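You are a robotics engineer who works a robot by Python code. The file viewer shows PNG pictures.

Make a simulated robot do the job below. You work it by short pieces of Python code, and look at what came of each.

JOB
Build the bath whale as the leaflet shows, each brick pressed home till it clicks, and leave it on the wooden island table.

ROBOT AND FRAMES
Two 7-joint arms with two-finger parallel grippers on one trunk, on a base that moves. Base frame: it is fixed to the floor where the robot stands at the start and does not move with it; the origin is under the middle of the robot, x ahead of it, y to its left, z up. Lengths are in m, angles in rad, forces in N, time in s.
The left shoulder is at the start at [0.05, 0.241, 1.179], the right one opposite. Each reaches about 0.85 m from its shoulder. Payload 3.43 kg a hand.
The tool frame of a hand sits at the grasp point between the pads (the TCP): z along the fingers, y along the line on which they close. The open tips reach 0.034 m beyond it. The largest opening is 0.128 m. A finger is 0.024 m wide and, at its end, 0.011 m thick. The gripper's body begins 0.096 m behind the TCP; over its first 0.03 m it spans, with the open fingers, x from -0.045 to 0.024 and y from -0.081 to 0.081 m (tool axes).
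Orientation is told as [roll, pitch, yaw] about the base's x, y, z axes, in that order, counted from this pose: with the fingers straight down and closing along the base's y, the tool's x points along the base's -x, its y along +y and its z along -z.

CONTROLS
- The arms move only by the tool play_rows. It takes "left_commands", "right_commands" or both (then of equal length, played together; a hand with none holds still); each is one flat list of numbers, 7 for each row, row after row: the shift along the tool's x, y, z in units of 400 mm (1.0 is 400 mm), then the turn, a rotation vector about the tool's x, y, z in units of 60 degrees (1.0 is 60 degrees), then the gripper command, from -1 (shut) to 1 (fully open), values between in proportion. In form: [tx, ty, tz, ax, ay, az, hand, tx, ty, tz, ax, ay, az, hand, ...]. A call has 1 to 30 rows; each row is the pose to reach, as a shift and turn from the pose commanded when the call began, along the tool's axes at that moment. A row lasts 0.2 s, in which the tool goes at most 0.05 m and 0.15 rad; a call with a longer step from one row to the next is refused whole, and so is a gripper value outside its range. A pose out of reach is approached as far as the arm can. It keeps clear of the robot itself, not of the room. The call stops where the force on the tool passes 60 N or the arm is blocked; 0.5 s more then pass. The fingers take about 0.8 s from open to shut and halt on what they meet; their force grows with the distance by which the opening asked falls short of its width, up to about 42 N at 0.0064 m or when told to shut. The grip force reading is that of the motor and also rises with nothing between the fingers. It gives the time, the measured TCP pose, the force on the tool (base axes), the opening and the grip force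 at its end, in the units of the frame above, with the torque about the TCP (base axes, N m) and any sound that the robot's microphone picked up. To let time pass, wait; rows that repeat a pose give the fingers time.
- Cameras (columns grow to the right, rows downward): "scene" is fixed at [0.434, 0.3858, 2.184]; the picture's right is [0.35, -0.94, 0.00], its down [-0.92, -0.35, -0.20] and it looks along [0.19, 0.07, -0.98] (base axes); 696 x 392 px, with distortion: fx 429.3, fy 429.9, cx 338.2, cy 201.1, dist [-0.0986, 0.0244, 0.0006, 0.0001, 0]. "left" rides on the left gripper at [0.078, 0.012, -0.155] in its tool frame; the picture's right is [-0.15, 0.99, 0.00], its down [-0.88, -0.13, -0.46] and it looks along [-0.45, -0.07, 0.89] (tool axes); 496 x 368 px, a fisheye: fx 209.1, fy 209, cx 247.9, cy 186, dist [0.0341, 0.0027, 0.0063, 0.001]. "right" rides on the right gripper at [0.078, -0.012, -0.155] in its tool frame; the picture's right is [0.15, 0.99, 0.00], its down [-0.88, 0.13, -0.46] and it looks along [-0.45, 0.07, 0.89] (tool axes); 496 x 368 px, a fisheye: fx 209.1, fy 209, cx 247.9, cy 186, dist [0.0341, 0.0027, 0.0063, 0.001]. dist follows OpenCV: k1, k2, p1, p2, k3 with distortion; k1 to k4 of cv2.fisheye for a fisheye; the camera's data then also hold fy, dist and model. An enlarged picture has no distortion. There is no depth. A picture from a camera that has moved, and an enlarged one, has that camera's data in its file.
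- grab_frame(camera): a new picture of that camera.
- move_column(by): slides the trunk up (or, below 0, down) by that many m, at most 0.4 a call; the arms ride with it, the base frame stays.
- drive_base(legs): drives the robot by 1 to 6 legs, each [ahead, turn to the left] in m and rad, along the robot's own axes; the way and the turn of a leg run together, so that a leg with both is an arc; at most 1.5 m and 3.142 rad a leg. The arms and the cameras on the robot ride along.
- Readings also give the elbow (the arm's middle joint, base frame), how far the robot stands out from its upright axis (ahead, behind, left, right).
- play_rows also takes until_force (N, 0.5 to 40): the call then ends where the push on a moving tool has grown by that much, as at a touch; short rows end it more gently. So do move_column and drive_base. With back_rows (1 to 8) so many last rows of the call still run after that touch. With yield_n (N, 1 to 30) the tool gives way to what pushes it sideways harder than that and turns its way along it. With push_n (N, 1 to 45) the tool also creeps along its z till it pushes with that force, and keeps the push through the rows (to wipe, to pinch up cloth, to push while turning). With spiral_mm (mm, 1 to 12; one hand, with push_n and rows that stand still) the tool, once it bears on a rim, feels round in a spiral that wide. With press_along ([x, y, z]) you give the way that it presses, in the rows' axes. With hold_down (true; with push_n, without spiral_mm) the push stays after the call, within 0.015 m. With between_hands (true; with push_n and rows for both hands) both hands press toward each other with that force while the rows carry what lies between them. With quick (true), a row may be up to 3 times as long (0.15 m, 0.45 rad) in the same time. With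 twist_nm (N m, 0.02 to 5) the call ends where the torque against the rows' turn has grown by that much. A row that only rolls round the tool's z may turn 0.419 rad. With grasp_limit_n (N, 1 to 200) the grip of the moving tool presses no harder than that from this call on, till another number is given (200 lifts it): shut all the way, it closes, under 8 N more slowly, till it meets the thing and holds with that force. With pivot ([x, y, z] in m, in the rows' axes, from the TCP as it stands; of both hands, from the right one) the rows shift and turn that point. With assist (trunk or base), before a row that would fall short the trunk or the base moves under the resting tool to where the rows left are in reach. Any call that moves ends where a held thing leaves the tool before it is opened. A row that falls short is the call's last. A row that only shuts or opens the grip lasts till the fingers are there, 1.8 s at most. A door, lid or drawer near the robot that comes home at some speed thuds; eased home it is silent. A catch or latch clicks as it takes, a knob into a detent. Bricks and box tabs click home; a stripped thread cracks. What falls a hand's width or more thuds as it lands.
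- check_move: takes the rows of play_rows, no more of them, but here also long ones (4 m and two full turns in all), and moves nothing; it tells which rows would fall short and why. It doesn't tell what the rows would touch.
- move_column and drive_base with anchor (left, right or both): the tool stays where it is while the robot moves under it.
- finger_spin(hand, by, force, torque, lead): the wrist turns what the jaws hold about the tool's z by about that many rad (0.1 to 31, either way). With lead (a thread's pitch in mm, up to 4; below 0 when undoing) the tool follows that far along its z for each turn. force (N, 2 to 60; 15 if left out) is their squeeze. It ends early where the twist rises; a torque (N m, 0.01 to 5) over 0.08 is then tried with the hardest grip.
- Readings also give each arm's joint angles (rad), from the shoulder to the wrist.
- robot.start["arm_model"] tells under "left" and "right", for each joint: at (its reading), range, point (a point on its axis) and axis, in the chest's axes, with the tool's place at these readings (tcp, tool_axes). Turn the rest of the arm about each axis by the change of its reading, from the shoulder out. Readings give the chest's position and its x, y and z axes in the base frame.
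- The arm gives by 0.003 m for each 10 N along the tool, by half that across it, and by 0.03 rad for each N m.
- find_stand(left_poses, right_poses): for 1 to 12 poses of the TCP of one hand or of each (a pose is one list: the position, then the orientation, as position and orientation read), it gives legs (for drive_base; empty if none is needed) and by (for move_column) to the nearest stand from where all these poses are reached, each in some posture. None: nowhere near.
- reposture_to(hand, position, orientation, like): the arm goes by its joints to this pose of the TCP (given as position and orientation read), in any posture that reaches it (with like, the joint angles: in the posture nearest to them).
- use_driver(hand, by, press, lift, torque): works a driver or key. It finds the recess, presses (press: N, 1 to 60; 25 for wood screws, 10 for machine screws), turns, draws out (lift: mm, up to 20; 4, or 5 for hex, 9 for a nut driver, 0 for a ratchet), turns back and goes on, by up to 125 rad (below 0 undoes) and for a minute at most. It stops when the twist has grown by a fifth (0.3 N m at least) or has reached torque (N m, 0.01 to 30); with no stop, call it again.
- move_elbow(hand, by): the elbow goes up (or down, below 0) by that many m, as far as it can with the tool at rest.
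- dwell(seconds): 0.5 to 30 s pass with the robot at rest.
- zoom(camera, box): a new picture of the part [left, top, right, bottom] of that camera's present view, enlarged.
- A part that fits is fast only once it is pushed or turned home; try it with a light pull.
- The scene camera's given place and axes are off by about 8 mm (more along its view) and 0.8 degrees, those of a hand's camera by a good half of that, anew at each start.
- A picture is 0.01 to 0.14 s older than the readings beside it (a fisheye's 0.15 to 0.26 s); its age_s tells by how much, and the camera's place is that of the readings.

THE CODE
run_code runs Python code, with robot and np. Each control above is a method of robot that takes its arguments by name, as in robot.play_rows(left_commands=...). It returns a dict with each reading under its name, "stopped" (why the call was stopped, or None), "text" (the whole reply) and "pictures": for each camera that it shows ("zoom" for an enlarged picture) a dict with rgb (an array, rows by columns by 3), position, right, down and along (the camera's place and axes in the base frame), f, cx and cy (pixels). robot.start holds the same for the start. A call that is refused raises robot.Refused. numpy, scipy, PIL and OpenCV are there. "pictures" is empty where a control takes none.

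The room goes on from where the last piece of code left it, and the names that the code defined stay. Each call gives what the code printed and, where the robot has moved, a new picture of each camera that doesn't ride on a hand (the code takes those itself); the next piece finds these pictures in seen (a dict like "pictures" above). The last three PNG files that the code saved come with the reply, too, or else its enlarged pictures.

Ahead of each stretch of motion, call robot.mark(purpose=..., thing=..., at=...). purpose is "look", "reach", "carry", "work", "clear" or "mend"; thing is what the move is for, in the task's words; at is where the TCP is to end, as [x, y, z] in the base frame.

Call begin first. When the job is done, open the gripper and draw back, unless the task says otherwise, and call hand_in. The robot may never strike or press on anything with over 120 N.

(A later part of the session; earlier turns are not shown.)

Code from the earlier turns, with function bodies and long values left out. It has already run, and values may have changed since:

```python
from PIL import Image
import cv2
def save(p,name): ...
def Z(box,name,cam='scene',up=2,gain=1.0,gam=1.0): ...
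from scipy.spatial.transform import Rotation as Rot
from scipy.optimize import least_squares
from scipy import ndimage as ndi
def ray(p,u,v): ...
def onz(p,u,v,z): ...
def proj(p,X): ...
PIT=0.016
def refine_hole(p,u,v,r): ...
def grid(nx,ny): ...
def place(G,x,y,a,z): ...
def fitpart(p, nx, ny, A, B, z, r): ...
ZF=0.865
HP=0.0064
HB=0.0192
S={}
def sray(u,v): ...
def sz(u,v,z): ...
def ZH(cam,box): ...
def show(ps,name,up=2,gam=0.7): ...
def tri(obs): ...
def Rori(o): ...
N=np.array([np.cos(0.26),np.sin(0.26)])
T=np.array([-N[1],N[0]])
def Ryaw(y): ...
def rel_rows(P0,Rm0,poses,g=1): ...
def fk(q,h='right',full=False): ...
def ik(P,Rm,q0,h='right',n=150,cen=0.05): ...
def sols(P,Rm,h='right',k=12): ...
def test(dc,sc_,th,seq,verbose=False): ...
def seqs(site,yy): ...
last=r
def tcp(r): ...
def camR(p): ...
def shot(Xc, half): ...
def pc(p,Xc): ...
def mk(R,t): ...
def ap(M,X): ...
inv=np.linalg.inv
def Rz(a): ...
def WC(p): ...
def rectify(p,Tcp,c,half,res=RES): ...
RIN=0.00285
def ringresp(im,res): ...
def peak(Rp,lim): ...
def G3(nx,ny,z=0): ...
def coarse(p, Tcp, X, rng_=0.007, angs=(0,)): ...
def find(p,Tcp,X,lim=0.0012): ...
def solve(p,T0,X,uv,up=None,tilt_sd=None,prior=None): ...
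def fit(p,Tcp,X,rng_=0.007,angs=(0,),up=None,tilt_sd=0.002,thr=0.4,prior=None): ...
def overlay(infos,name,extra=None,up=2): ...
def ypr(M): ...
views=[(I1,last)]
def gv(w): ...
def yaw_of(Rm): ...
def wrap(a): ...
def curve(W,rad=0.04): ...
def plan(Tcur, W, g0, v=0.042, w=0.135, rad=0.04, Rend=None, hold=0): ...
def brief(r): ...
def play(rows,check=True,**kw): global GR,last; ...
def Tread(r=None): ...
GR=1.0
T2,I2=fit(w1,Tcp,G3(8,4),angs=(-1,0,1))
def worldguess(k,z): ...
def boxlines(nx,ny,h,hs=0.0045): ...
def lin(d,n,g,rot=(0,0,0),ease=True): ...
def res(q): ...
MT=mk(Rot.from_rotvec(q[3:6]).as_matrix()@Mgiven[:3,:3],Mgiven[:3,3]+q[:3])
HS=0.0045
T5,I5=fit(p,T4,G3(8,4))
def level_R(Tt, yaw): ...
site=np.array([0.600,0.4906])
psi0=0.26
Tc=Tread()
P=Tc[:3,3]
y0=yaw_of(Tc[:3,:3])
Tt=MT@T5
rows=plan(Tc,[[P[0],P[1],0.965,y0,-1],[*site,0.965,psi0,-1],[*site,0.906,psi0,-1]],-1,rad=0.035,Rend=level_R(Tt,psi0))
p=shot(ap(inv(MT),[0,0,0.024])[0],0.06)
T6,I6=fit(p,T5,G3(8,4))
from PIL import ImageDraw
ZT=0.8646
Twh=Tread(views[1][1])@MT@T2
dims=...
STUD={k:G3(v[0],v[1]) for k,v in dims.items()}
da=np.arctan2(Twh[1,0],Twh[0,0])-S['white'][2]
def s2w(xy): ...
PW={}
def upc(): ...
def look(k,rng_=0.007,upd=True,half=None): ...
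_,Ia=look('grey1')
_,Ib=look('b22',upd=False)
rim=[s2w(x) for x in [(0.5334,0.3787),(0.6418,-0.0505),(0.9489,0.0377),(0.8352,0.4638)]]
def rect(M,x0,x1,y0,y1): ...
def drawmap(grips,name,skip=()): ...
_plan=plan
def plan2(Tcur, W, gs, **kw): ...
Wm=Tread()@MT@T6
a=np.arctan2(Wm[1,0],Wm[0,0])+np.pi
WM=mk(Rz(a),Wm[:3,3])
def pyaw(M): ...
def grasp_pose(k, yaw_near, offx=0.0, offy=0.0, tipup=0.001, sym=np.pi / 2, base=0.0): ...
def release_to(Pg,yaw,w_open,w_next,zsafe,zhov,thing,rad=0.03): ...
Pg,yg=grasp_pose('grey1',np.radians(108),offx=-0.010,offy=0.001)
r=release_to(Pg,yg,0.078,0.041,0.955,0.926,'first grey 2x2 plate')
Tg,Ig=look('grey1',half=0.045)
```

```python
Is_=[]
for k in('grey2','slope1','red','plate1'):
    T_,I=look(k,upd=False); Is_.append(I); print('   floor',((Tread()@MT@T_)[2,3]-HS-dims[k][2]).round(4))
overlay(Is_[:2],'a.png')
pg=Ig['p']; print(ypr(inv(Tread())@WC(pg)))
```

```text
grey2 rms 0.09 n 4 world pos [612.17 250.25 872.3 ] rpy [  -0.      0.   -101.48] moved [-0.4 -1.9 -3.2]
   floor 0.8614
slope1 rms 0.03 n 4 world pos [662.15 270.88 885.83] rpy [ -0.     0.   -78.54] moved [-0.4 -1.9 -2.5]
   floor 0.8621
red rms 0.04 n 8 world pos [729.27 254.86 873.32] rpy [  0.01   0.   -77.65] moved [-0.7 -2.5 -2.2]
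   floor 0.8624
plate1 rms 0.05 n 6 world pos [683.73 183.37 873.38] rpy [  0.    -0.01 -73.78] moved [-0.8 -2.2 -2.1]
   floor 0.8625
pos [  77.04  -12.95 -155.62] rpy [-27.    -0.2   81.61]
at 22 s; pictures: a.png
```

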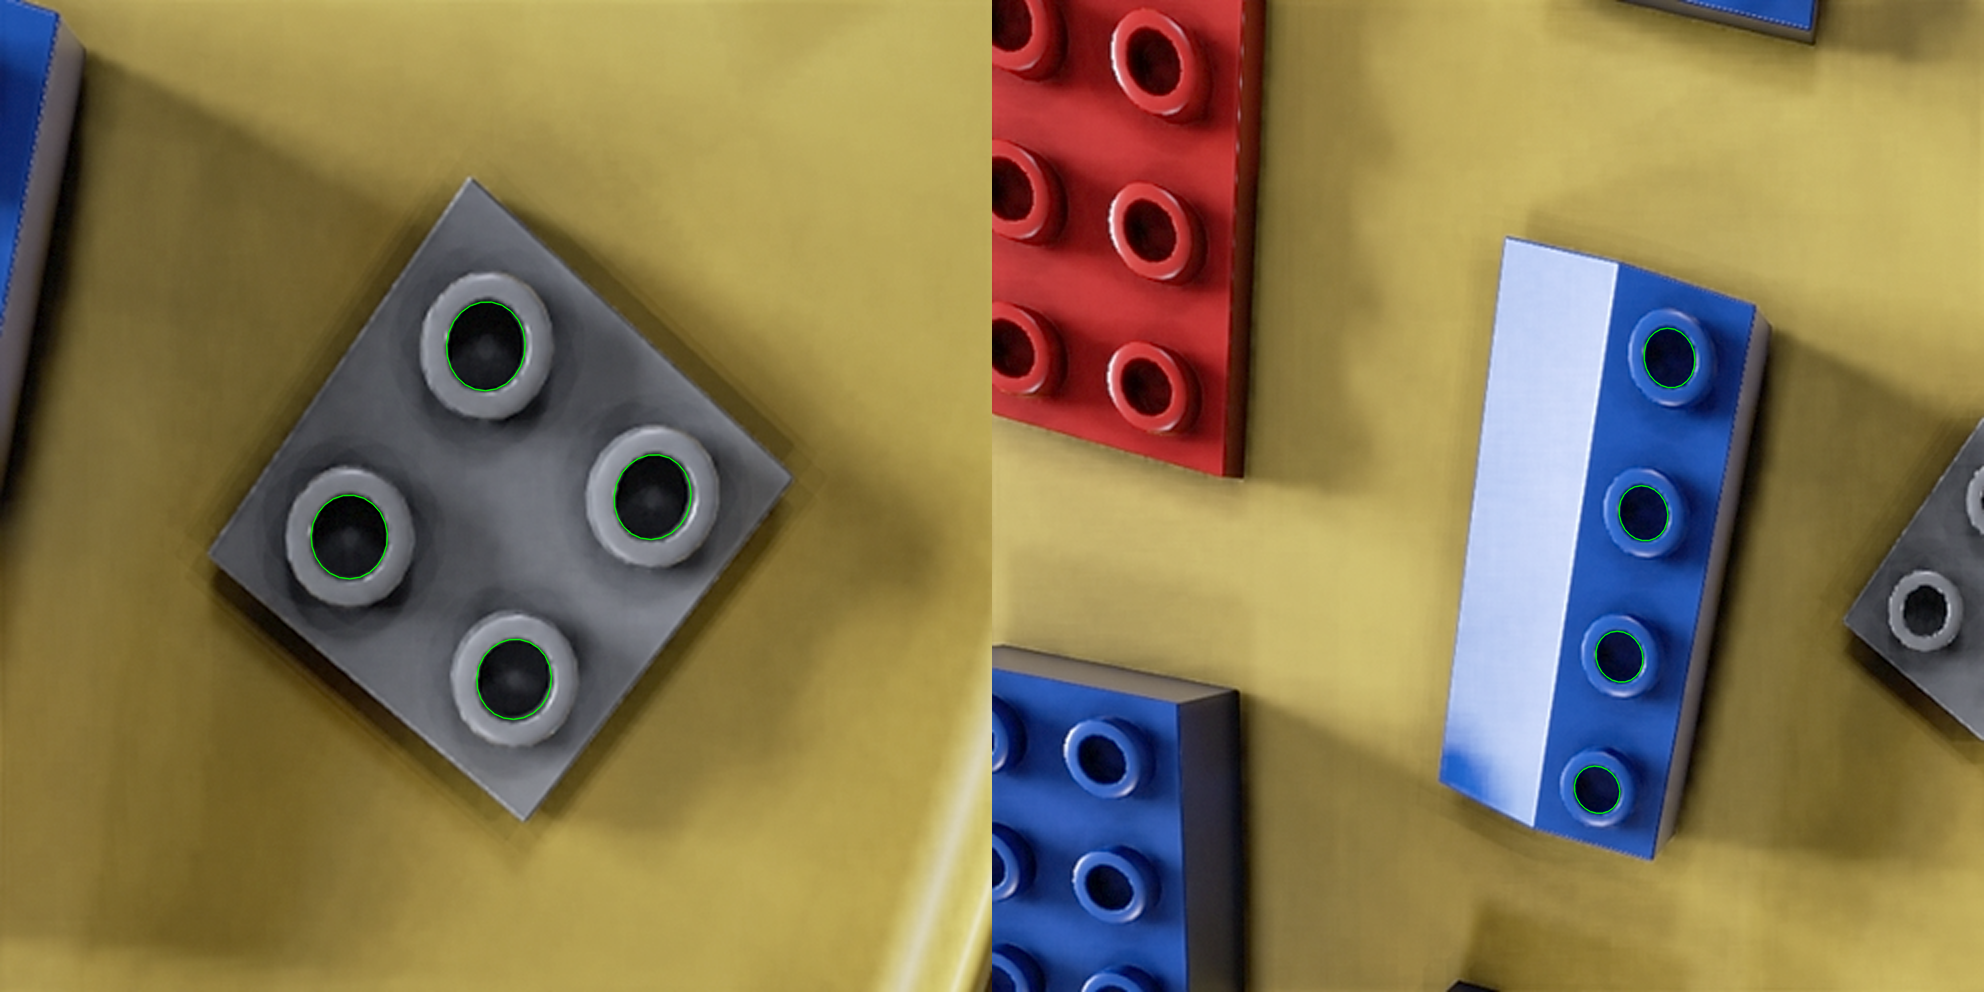

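```python
FLIP=np.diag([1.,-1,-1])
def square(Tt,sym=np.pi/2):
    # nearest orientation that is level and square to the tool
    a=np.arctan2((FLIP@Tt[:3,:3])[1,0],(FLIP@Tt[:3,:3])[0,0]); return FLIP@Rz(np.round(a/sym)*sym)
def delta(Tt,pos):
    D=Tt@inv(mk(square(Tt),pos)); return D[:3,3],Rot.from_matrix(D[:3,:3]).as_rotvec()
def see(k,Tt_guess,free=False,rng_=0.004):
    Tc_=inv(MT)@Tt_guess
    p=shot(Tc_[:3,3],dims[k][0]*0.008+0.012)
    T_,I=fit(p,Tc_,STUD[k],rng_=rng_,up=upc(),tilt_sd=0.03 if free else 0.002)
    print(k,'rms %.2f n %d'%(I['rms'],I['ok'].sum()),'in tool',ypr(MT@T_)); return MT@T_,I
def pick(k,Tt,offx=0.0,offy=0.0,tipup=0.001,n=4):
    goal=np.array([offx,offy,0.034+tipup-HS-dims[k][2]])
    d,rv=delta(Tt,goal+[0,0,0.0005]); print('move',(d*1000).round(1),rv.round(4))
    rows=np.array(lin(d,n,GR,rot=rv)).reshape(-1,7)
    f=np.minimum(1,np.arange(1,n+1)/(n-1.5)); rows[:,:2]=np.outer(f,d[:2]/0.4); rows[:,3:6]=np.outer(f,rv/(np.pi/3))
    play([float(x) for x in rows.ravel()])
    Tt2,I=see(k,mk(square(Tt),goal))
    return Tt2,I,goal
def grip(k,Tt2,goal):
    goal=goal.copy(); goal[1]=0
    d,rv=delta(Tt2,goal); print('trim',(d*1000).round(1),rv.round(4))
    play(lin(d,1,-1,rot=rv)*4)
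    return see(k,mk(square(Tt2),goal),free=True)
Tt2,Ia,goal=pick('grey1',MT@Tg,offx=-0.010,offy=0.0005,tipup=0.0008)
overlay([Ia],'a.png')
```

```text
move [ 0.  -1.7 28.3] [-0.     -0.0051  0.0037]
clock 23.0 | position [0.5916, 0.3236, 0.8991] | orientation [-0.003, -0.005, 1.894] | ft_force [0.5, 0.0, 0.0] | torque [0.0, 0.02, 0.0] | grip_width 0.0408 | gripper_force 0.1 | stopped: None
   > right joints allow a turn about the tool's z of: [3.316, -2.618]
grey1 rms 0.36 n 4 in tool pos [-9.81  0.65 26.52] rpy [179.91   0.24   0.31]
at 23 s; pictures: scene, a.png
```

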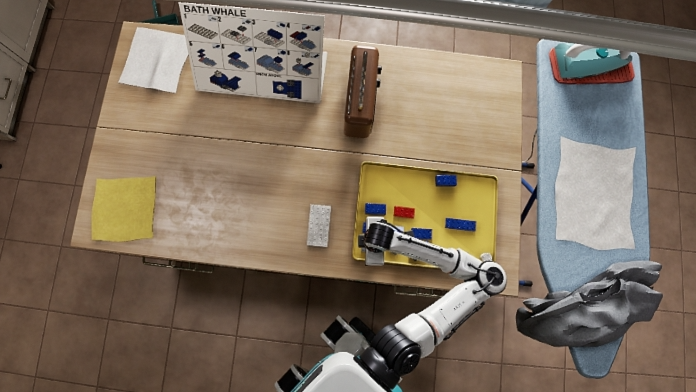

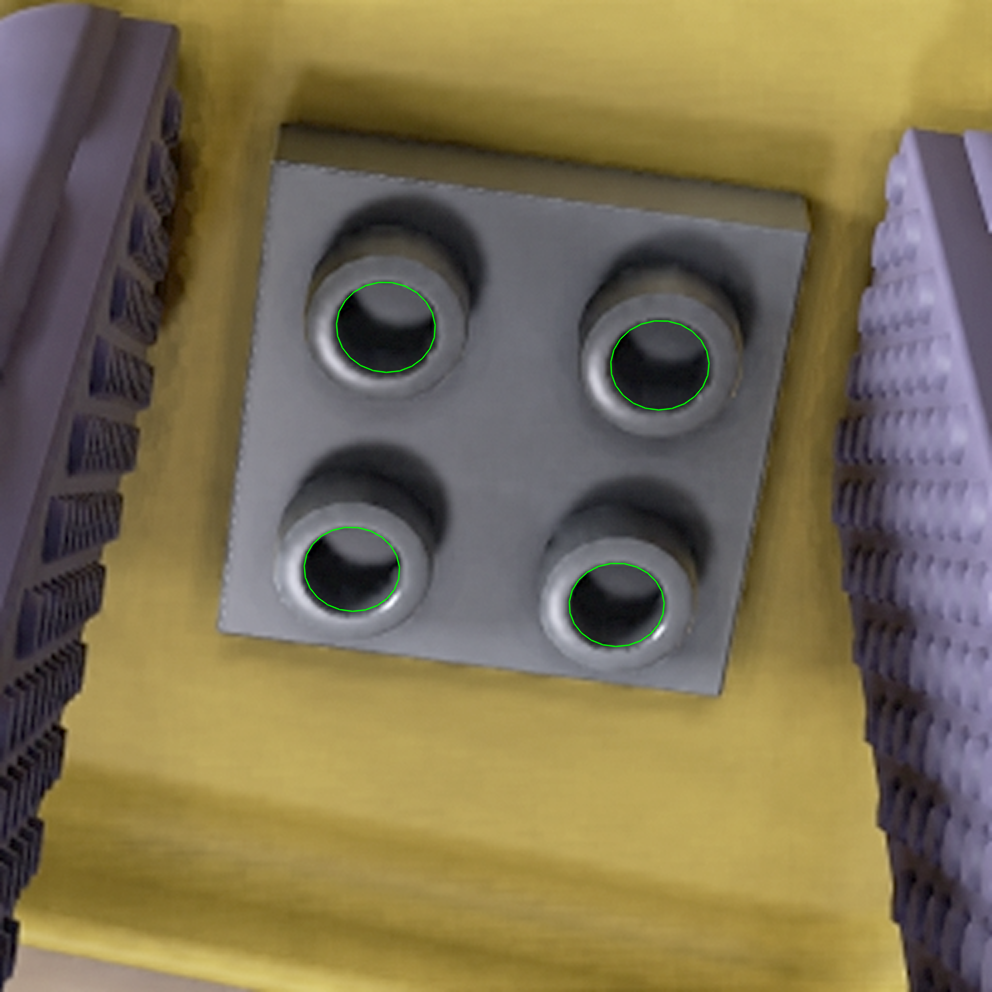

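```python
def outline(nx,ny,z=-0.0045,y0=None,y1=None):
    a,b=nx*PIT/2-0.0001,ny*PIT/2-0.0001; lo=-b if y0 is None else y0; hi=b if y1 is None else y1
    P=[];Nn=[]
    for t in np.arange(-a+0.002,a-0.0015,0.0015):
        P+=[[t,lo,z],[t,hi,z]];Nn+=[[0,-1,0],[0,1,0]]
    for t in np.arange(lo+0.002,hi-0.0015,0.0015):
        P+=[[-a,t,z],[a,t,z]];Nn+=[[-1,0,0],[1,0,0]]
    return np.array(P),np.array(Nn,float)
def refine(p,T0,X,out=None,up=None,tilt_sd=0.002,prior=None):
    th=np.arange(24)*np.pi/12; U=np.c_[np.cos(th),np.sin(th),0*th]
    P=[(x+U*RIN) for x in X]; Nn=[U]*len(X); kind=[np.zeros(24)]*len(X)
    if out is not None: P.append(out[0]);Nn.append(out[1]);kind.append(np.ones(len(out[0])))
    P=np.vstack(P);Nn=np.vstack(Nn);kind=np.concatenate(kind)
    img=p['rgb'].astype(np.float32); H,W_=img.shape[:2]; T_=T0
    for half in (0.0006,0.0004):
        ts=np.arange(-half-0.0002,half+0.00021,0.00004)
        Q=(P[:,None]+Nn[:,None]*ts[None,:,None]).reshape(-1,3); uv=pc(p,ap(T_,Q)).astype(np.float32).reshape(len(P),len(ts),2)
        prof=cv2.remap(img,uv[...,0],uv[...,1],cv2.INTER_CUBIC,borderMode=cv2.BORDER_REPLICATE)
        dg=ndi.gaussian_filter1d(prof,2.5,axis=1,order=1)
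        gm=np.where(kind[:,None]==0,np.clip(ndi.gaussian_filter1d(prof.max(axis=2),2.5,axis=1,order=1),0,None),np.linalg.norm(dg,axis=2)/1.5)
        core=gm[:,5:-5]; j=core.argmax(1)+5; i=np.arange(len(P)); s=gm[i,j]
        den=gm[i,j-1]-2*s+gm[i,j+1]; off=ts[j]+0.00004*np.clip(0.5*(gm[i,j-1]-gm[i,j+1])/np.minimum(den,-1e-6),-1,1)
        ok=(j>5)&(j<len(ts)-6)&(s>0.8)&(uv[:,:,0].min(1)>2)&(uv[:,:,0].max(1)<W_-3)&(uv[:,:,1].min(1)>2)&(uv[:,:,1].max(1)<H-3)
        w=np.minimum(1,s/3.0)[ok]; Pk,Nk,kk=P[ok],Nn[ok],kind[ok]
        m=pc(p,ap(T_,Pk+Nk*off[ok,None])); tg=pc(p,ap(T_,Pk+np.c_[-Nk[:,1],Nk[:,0],0*kk]*1e-4))-pc(p,ap(T_,Pk)); n2=np.c_[tg[:,1],-tg[:,0]]; n2/=np.linalg.norm(n2,axis=1)[:,None]
        Tb=T_
        def Tq(q): return Tb@mk(Rot.from_rotvec(q[3:6]).as_matrix(),q[:3])
        def f(q):
            Tn=Tq(q); e=((pc(p,ap(Tn,Pk+Nk*np.where(kk==0,q[6],q[7])[:,None]))-m)*n2).sum(1)*w/0.3
            e=np.r_[e,q[7]/0.00005*2]
            if up is not None: e=np.r_[e,np.tile(np.cross(Tn[:3,2],up)/tilt_sd,4)]
            if prior is not None: e=np.r_[e,np.tile(prior(Tn),4)]
            return e
        s_=least_squares(f,np.zeros(8),x_scale=[1e-3]*3+[1e-2]*3+[1e-4]*2,loss='cauchy',f_scale=1.5); T_=Tq(s_.x)
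    return T_,np.median(np.abs(s_.fun[:len(Pk)]))*0.3,s_.x[6:]
OUT={k:outline(v[0],v[1]) for k,v in dims.items()}
OUT['slope1']=OUT['slope2']=outline(4,2,y1=0.0); OUT['round']=None
for I in (Ig,Ia):
    T_,e,nu=refine(I['p'],I['T'],STUD['grey1'],OUT['grey1'],up=I['T'][:3,2]); print(ypr(MT@I['T']),'->',ypr(MT@T_),e,nu*1000)
T_,e,nu=refine(I6['p'],I6['T'],G3(8,4),outline(8,4)); print(ypr(MT@I6['T']),'->',ypr(MT@T_),e,nu*1000)
def see(k,Tt_guess,free=False,rng_=0.004):
    Tc_=inv(MT)@Tt_guess
    p=shot(Tc_[:3,3],dims[k][0]*0.008+0.012); sd=0.03 if free else 0.002
    T_,I=fit(p,Tc_,STUD[k],rng_=rng_,up=upc(),tilt_sd=sd)
    T_,e,nu=refine(p,T_,STUD[k][I['ok']],OUT[k],up=upc(),tilt_sd=sd); I['T']=T_
    print(k,'rms %.2f/%.2f n %d'%(I['rms'],e,I['ok'].sum()),'in tool',ypr(MT@T_)); return MT@T_,I
Tt2,Ia=see('grey1',Tt2)
```

```text
pos [-10.09  -1.26  52.63] rpy [180.    -0.29   0.21] -> pos [-10.17  -1.25  52.62] rpy [-180.     -0.32    0.25] 0.21019363946660538 [ 0.159  -0.2287]
pos [-9.81  0.65 26.52] rpy [179.91   0.24   0.31] -> pos [-9.9   0.62 26.38] rpy [179.96   0.06   0.04] 0.367938143238005 [ 0.2442 -0.2638]
pos [-0.11 -0.22 23.93] rpy [-179.87   -0.3     0.24] -> pos [-0.16 -0.21 23.91] rpy [-179.84   -0.39    0.25] 0.14650181450555944 [ 0.1351 -0.0926]
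grey1 rms 0.36/0.36 n 4 in tool pos [-9.85  0.67 26.13] rpy [179.9    0.02   0.07]
at 23 s; pictures: 096_zoom.png
```

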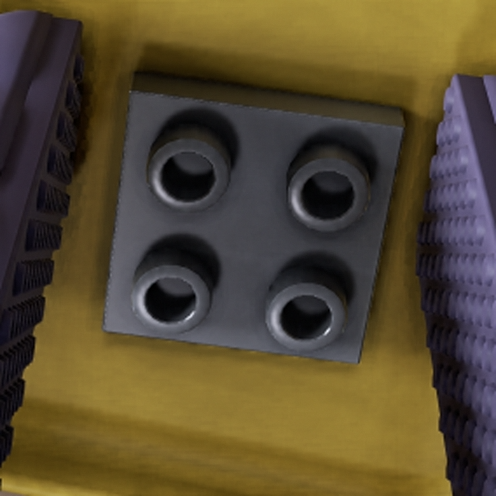

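```python
RIN=0.003
def outline(nx,ny,z=-0.0045,y0=None,y1=None):
    a,b=nx*PIT/2-0.00025,ny*PIT/2-0.00025; lo=-b if y0 is None else y0; hi=b if y1 is None else y1
    P=[];Nn=[]
    for t in np.arange(-a+0.002,a-0.0015,0.0015):
        P+=[[t,lo,z],[t,hi,z]];Nn+=[[0,-1,0],[0,1,0]]
    for t in np.arange(lo+0.002,hi-0.0015,0.0015):
        P+=[[-a,t,z],[a,t,z]];Nn+=[[-1,0,0],[1,0,0]]
    return np.array(P),np.array(Nn,float)
OUT={k:outline(v[0],v[1]) for k,v in dims.items()}
OUT['slope1']=OUT['slope2']=outline(4,2,y1=0.0); OUT['round']=None
Th,Ia=grip('grey1',Tt2,goal)
overlay([Ia],'a.png')
```

```text
trim [0.1 0.6 2.2] [-0.0017  0.0004  0.0012]
clock 23.9 | position [0.5909, 0.3232, 0.898] | orientation [-0.003, -0.004, 1.894] | ft_force [0.8, 0.9, 4.4] | torque [-0.09, 0.1, 0.0] | grip_width 0.0309 | gripper_force 41.9 | stopped: None
   > right joints allow a turn about the tool's z of: [3.316, -2.793]
grey1 rms 0.09/0.43 n 4 in tool pos [-9.39 -0.26 23.72] rpy [179.77  -0.18   0.43]
at 24 s; pictures: scene, a.png
```

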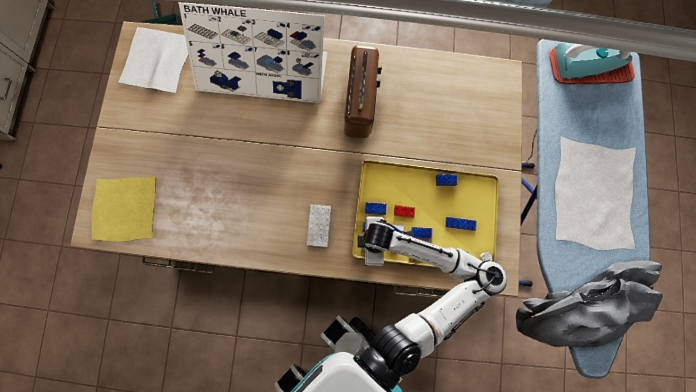

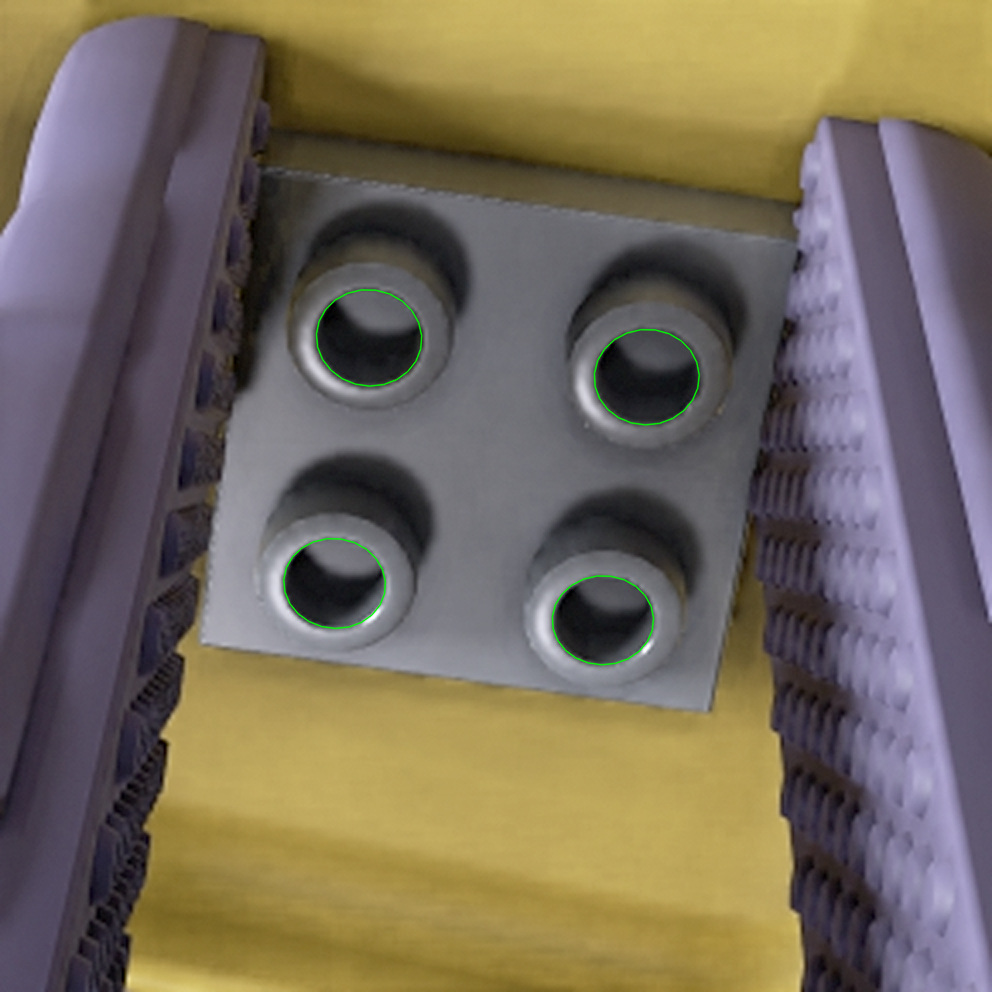

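```python
t3b=Z([420,165,505,215],'a.png',gam=0.7); t1b=Z([355,165,440,215],'b.png',gam=0.7); t2b=Z([340,215,425,275],'c.png',gam=0.7)
def scene_refit(k,p,q):
    nx,ny,h=dims[k]; z=ZF+h+0.0036; G=grid(nx,ny)
    Wp=mk(Rz(q[2]),[q[0],q[1],z]); T_,I=fit(p,inv(WC(p))@Wp,G3(nx,ny),up=camR(p).T@[0,0,1],tilt_sd=0.005)
    uv=I['uv'][I['ok']]; f=least_squares(lambda x:(proj(p,place(G,x[0],x[1],x[2],z))[I['ok']]-uv).ravel(),q); return f.x
for k,p in(('brickB',t3b),('brickA',t1b)):
    q=scene_refit(k,p,S[k]); print(k,(q-S[k])[:2]*1000,np.degrees(q-S[k])[2])
```

```text
brickB [ 2.6553 -0.8784] -0.5679215757347476
brickA [2.4174 0.285 ] -0.12604315652903367
at 24 s; pictures: a.png, b.png, c.png
```

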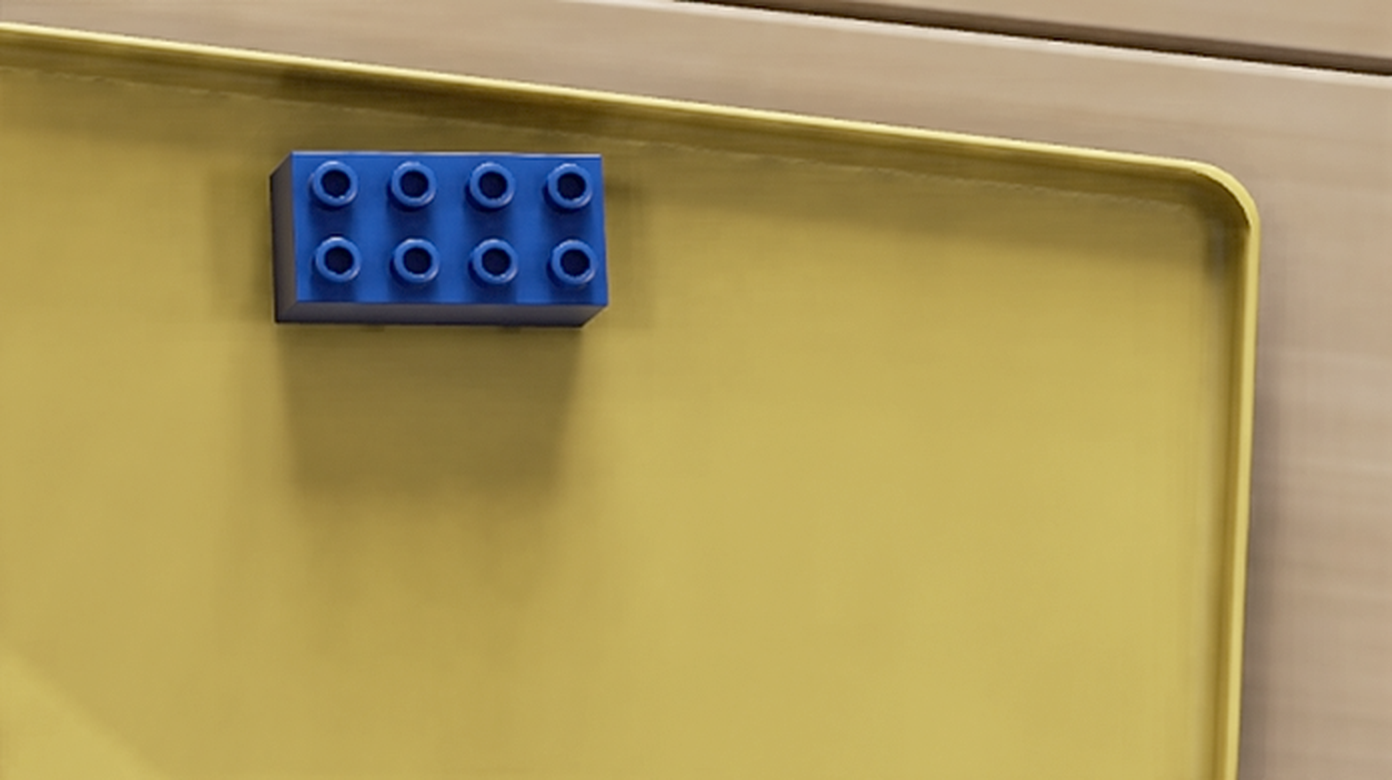

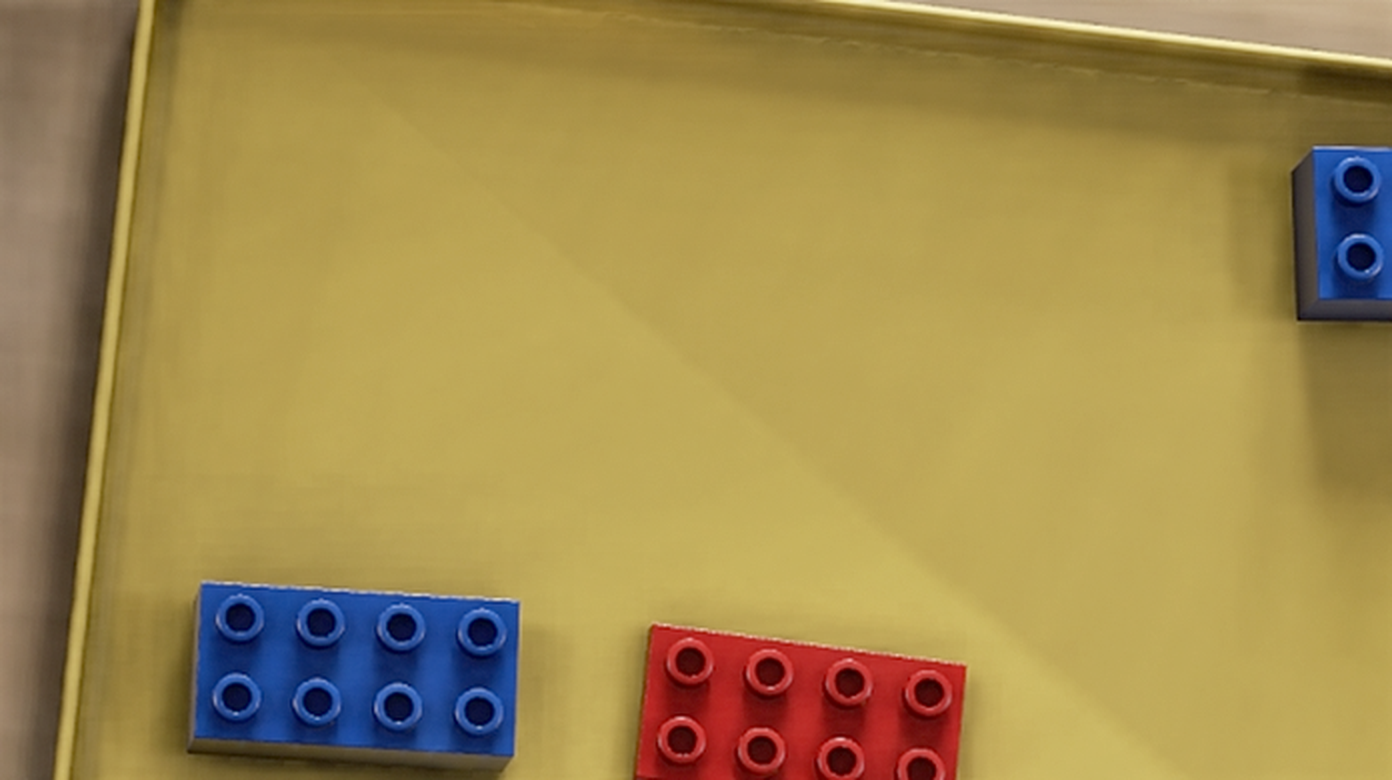

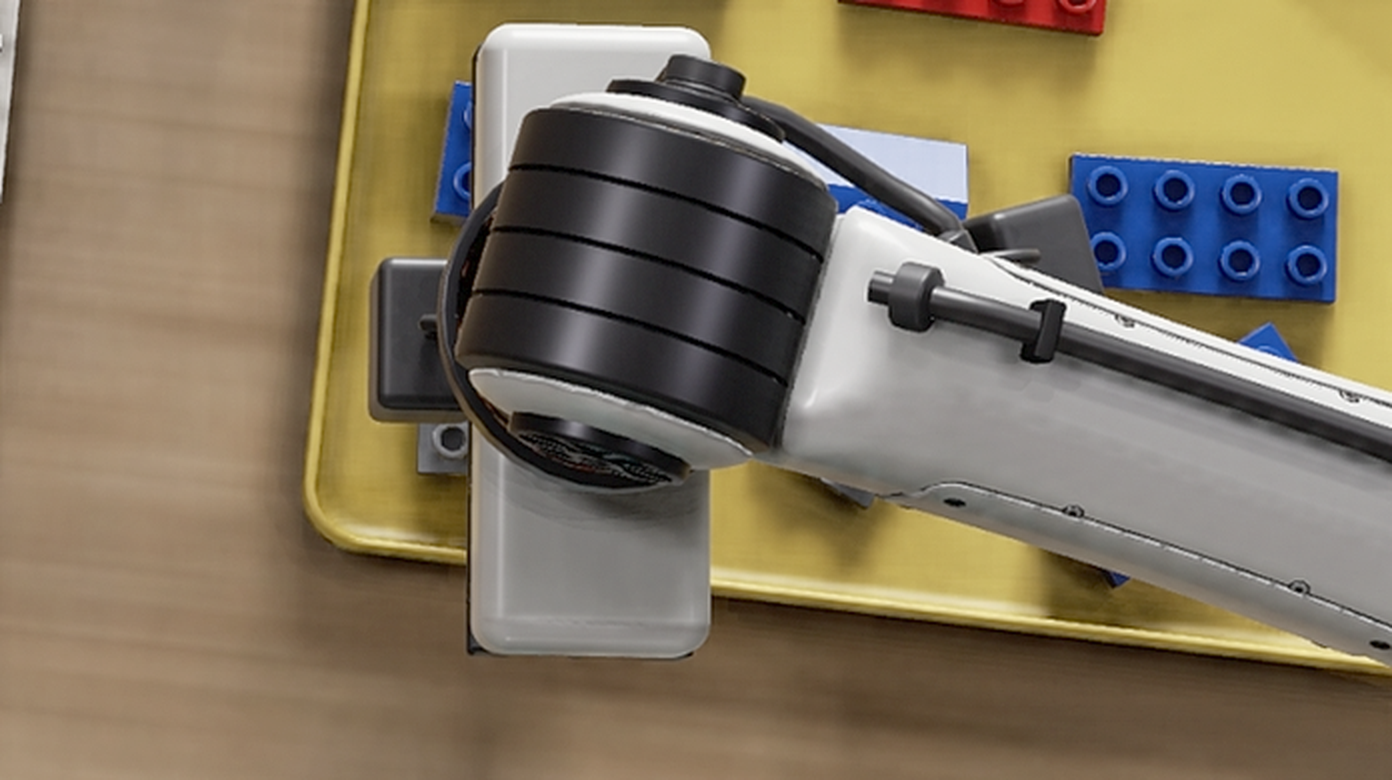

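```python
for k in PW:
    if k!='grey1': PW[k][:2,3]+=[0.0026,-0.0002]
# targets in the model frame (x to the head, z=0 at the base plate's stud tops): x,y,z of stud tops, size along x,y
TG={'grey1':(-.016,-.032,HP,2,2),'grey2':(-.016,.032,HP,2,2),'brickA':(-.032,0,HB,4,2),'red':(.048,0,HP,2,4),'brickB':(.016,0,HB,2,4),
'plate1':(.048,0,2*HP,2,4),'plate2':(.048,0,3*HP,2,4),'slope1':(.048,0,2*HB,2,4),'slope2':(.016,0,2*HB,2,4),'b22':(-.048,0,2*HB,2,2),'round':(.032,0,3*HB,2,2),'p26':(-.048,0,2*HB+HP,2,6)}
placed=[]
def mstuds(k):
    x,y,z,nx,ny=TG[k]
    if k=='slope1': return G3(1,4)+[.040,0,z]
    if k=='slope2': return G3(1,4)+[.024,0,z]
    return G3(nx,ny)+[x,y,z]
def mbox(k):
    x,y,z,nx,ny=TG[k]; return np.array([x-nx*.008,y-ny*.008,z-HS-dims[k][2]]),np.array([x+nx*.008,y+ny*.008,z-HS])
def hit(o,Q,lo,hi):
    d=Q-o; d=np.where(np.abs(d)<1e-9,1e-9,d); t0=(lo-o)/d; t1=(hi-o)/d
    a=np.minimum(t0,t1).max(1); b=np.maximum(t0,t1).min(1); return (a<b)&(a<0.999)&(b>0)
def visible(Tcm,held=None,Th=None):
    X=np.vstack([G3(8,4)]+[mstuds(k) for k in placed]); ring=np.array([[0,0,0],[1,0,0],[-1,0,0],[0,1,0],[0,-1,0]])*0.0035
    Q=(X[:,None]+ring[None]).reshape(-1,3); o=inv(Tcm)[:3,3]; occ=np.zeros(len(Q),bool)
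    for k in placed: occ|=hit(o,Q,*mbox(k))
    Qt=ap(MT@Tcm,Q); ot=MT[:3,3]; w=last['right_grip_width']/2
    for sg in(1,-1):
        for z0,z1,th in((0.0,0.034,0.013),(-0.1,0.0,0.022)):
            ys=sorted([sg*w,sg*(w+th)]); occ|=hit(ot,Qt,np.array([-.0125,ys[0],z0]),np.array([.0125,ys[1],z1]))
    occ|=hit(ot,Qt,np.array([-.045,-.09,-.13]),np.array([.026,.09,-.094]))
    if held:
        nx,ny,h=dims[held]; Ti=inv(Th); occ|=hit(ap(Ti,ot)[0],ap(Ti,Qt),np.array([-nx*.008,-ny*.008,-HS-h]),np.array([nx*.008,ny*.008,-0.002]))
    return X[~occ.reshape(-1,5).any(1)]
def see_model(held=None,Th=None,rng_=0.006,angs=(0,)):
    global WM
    Tcm=inv(Tread()@MT)@WM; X=visible(Tcm,held,Th); c=(X.min(0)+X.max(0))/2
    p=shot(ap(Tcm,c)[0],np.abs(X-c)[:,:2].max()+0.012)
    T_,I=fit(p,Tcm,X,rng_=rng_,angs=angs,up=upc(),tilt_sd=0.004)
    X=visible(T_,held,Th); T_,I=fit(p,T_,X,rng_=0,up=upc(),tilt_sd=0.004)
    W=Tread()@MT@T_; print('model rms %.2f n %d/%d'%(I['rms'],I['ok'].sum(),len(X)),ypr(W),'moved',((W-WM)[:3,3]*1000).round(1))
    if I['rms']<0.6: WM=mk(Rz(pyaw(W)),W[:3,3])
    return MT@T_,I
def target(k,Rpm):
    a=np.round(np.arctan2(Rpm[1,0],Rpm[0,0])/(np.pi/2))*np.pi/2; return mk(Rz(a),TG[k][:3])
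def carry(k,Th,yaw_near,zsafe,up=0.010,thing='',rad=0.03):
    Rp=WM[:3,:3].T@Ryaw(yaw_near)@Th[:3,:3]; Tt_=WM@target(k,Rp)@inv(Th)
    Tc=Tread(); P=Tc[:3,3]; y0=yaw_of(Tc[:3,:3]); y1=y0+wrap(yaw_of(Tt_[:3,:3])-y0); Q=Tt_[:3,3]
    robot.mark(purpose='carry',thing=thing,at=[float(x) for x in Q])
    rows=plan2(Tc,[[P[0],P[1],zsafe,y0],[Q[0],Q[1],zsafe,y1],[Q[0],Q[1],Q[2]+up,y1]],[-1]*3,rad=rad,Rend=Tt_[:3,:3])
    print(len(rows)//7,'rows',np.degrees([y0,y1])); return play(rows)
def measure(k,Th,name='a.png',**kw):
    Th,Ih=see(k,Th,free=True); Tm,Im=see_model(k,Th,**kw)
    Pm=inv(Tm)@Th; Tt_=target(k,Pm[:3,:3]); E=mk(Pm[:3,:3]@Tt_[:3,:3].T,Pm[:3,3]-Tt_[:3,3])
    print('part off its seat (model axes)',ypr(E))
    D=Tm@Tt_@inv(Th); d,rv=D[:3,3],Rot.from_matrix(D[:3,:3]).as_rotvec(); print('tool move to seat',(d*1000).round(2),rv.round(4))
    if name: overlay([Ih,Im],name)
    return Th,Tm,d,rv
r=carry('grey1',Th,np.radians(104.5),0.945,up=0.011,thing='first grey 2x2 plate')
Th,Tm,d,rv=measure('grey1',Th)
```

```text
7 rows [108.5182 104.9091]
clock 25.7 | position [0.5987, 0.4489, 0.9096] | orientation [-0.002, 0.006, 1.829] | ft_force [-0.9, 0.2, 0.1] | torque [-0.03, 0.01, -0.02] | grip_width 0.0309 | gripper_force 42.2 | stopped: None
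   > right joints allow a turn about the tool's z of: [2.967, -2.967]
grey1 rms 0.17/0.37 n 4 in tool pos [-9.45 -0.26 23.71] rpy [179.7   -0.31   0.31]
model rms 0.08 n 8/8 pos [601.34 491.09 867.43] rpy [ 0.02 -0.17 14.49] moved [-0.1 -1.5 -3.9]
part off its seat (model axes) pos [ 3.2   1.13 12.05] rpy [-0.06  0.35 -0.01]
tool move to seat [ 1.06  3.34 12.08] [ 0.0062 -0.001  -0.0001]
at 26 s; pictures: scene, a.png
```

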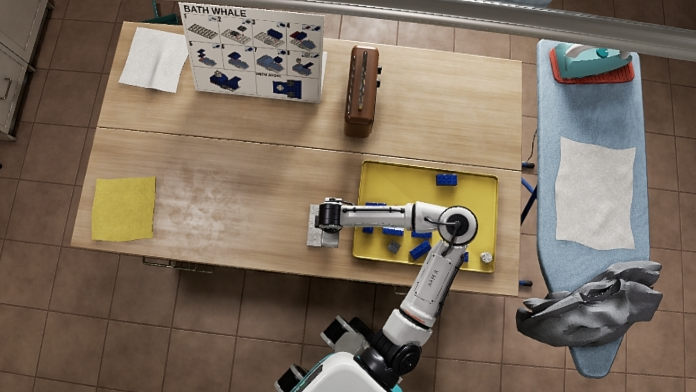

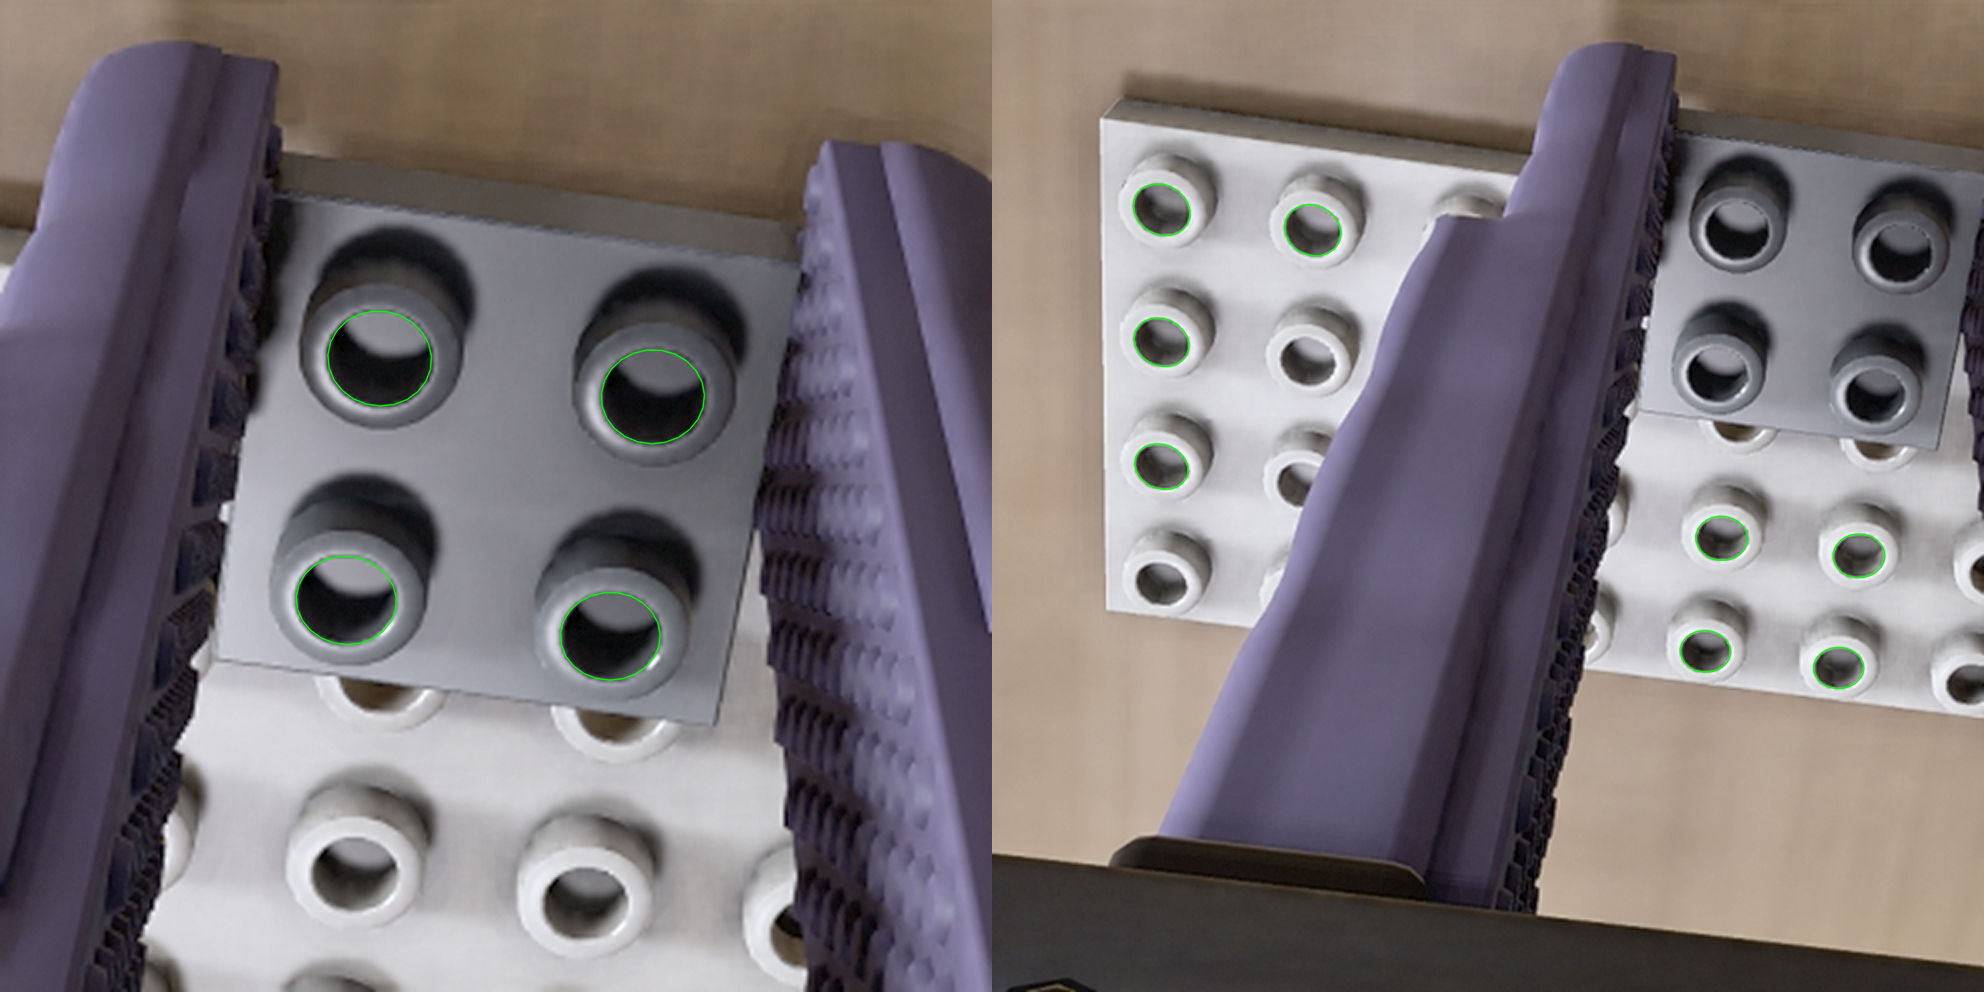

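```python
def approach(d,rv,up=0.006,n=3):
    dd=d.copy(); dd[2]-=up; return play(lin(dd,n,-1,rot=rv),check=False)
r=approach(d,rv)
Th,Tm,d,rv=measure('grey1',Th)
```

```text
clock 26.8 | position [0.595, 0.4456, 0.9033] | orientation [-0.008, 0.002, 1.829] | ft_force [0.3, 0.8, -0.3] | torque [0.0, 0.0, 0.0] | grip_width 0.0309 | gripper_force 41.8 | stopped: None
   > right joints allow a turn about the tool's z of: [2.967, -2.967]
grey1 rms 0.13/0.40 n 4 in tool pos [-9.38 -0.26 23.6 ] rpy [179.7   -0.41   0.31]
model rms 0.07 n 12/12 pos [601.52 490.73 870.04] rpy [-0.   -0.05 14.44] moved [ 0.2 -0.4  2.6]
part off its seat (model axes) pos [-1.18 -0.74  3.26] rpy [ 0.3  -0.11  0.05]
tool move to seat [-0.86 -1.2   3.22] [-0.002   0.0053  0.0008]
at 27 s; pictures: scene, a.png
```

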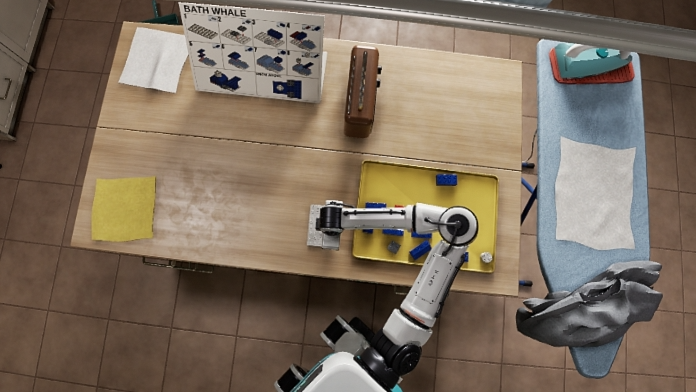

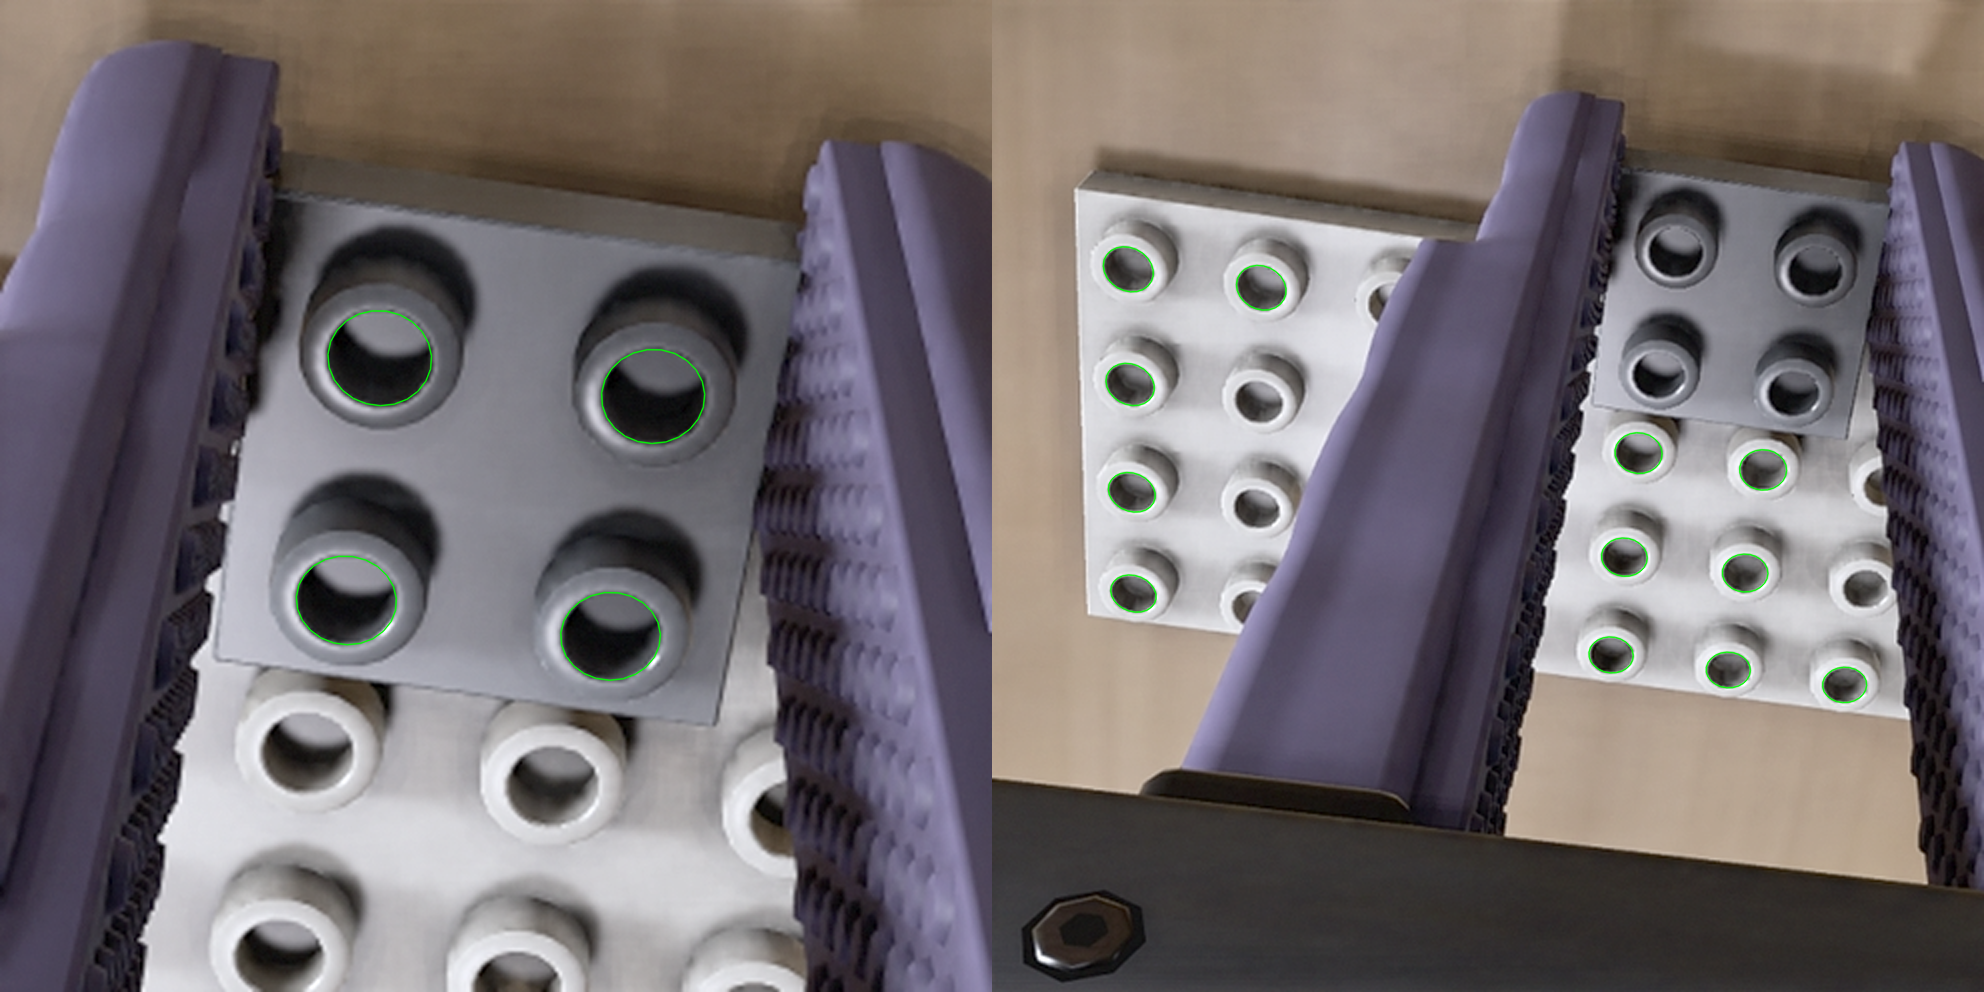

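```python
Th,Tm,d,rv=measure('grey1',Th,name=None)
g=robot.grab_frame(camera='right'); print(g['text'],g['taken'],ypr(inv(Tread())@WC(g['pictures']['right'])),g['pictures']['right']['age_s']); print(last['chest position'],last['robot x, y, heading'])
show([g['pictures']['right']],'a.png',up=1)
```

```text
grey1 rms 0.13/0.40 n 4 in tool pos [-9.37 -0.26 23.57] rpy [179.7   -0.38   0.3 ]
model rms 0.05 n 12/12 pos [601.57 490.8  869.86] rpy [-0.02 -0.06 14.44] moved [ 0.   0.1 -0.2]
part off its seat (model axes) pos [-1.23 -0.81  3.46] rpy [ 0.28 -0.1   0.06]
tool move to seat [-0.93 -1.25  3.42] [-0.0018  0.0049  0.0009]
taken  pos [  78.06  -10.92 -156.46] rpy [-27.04  -0.11  81.55] 0.236
[0.114, 0.2592, 1.1804] [0.1158, 0.258, 1.16]
at 27 s; pictures: a.png
```

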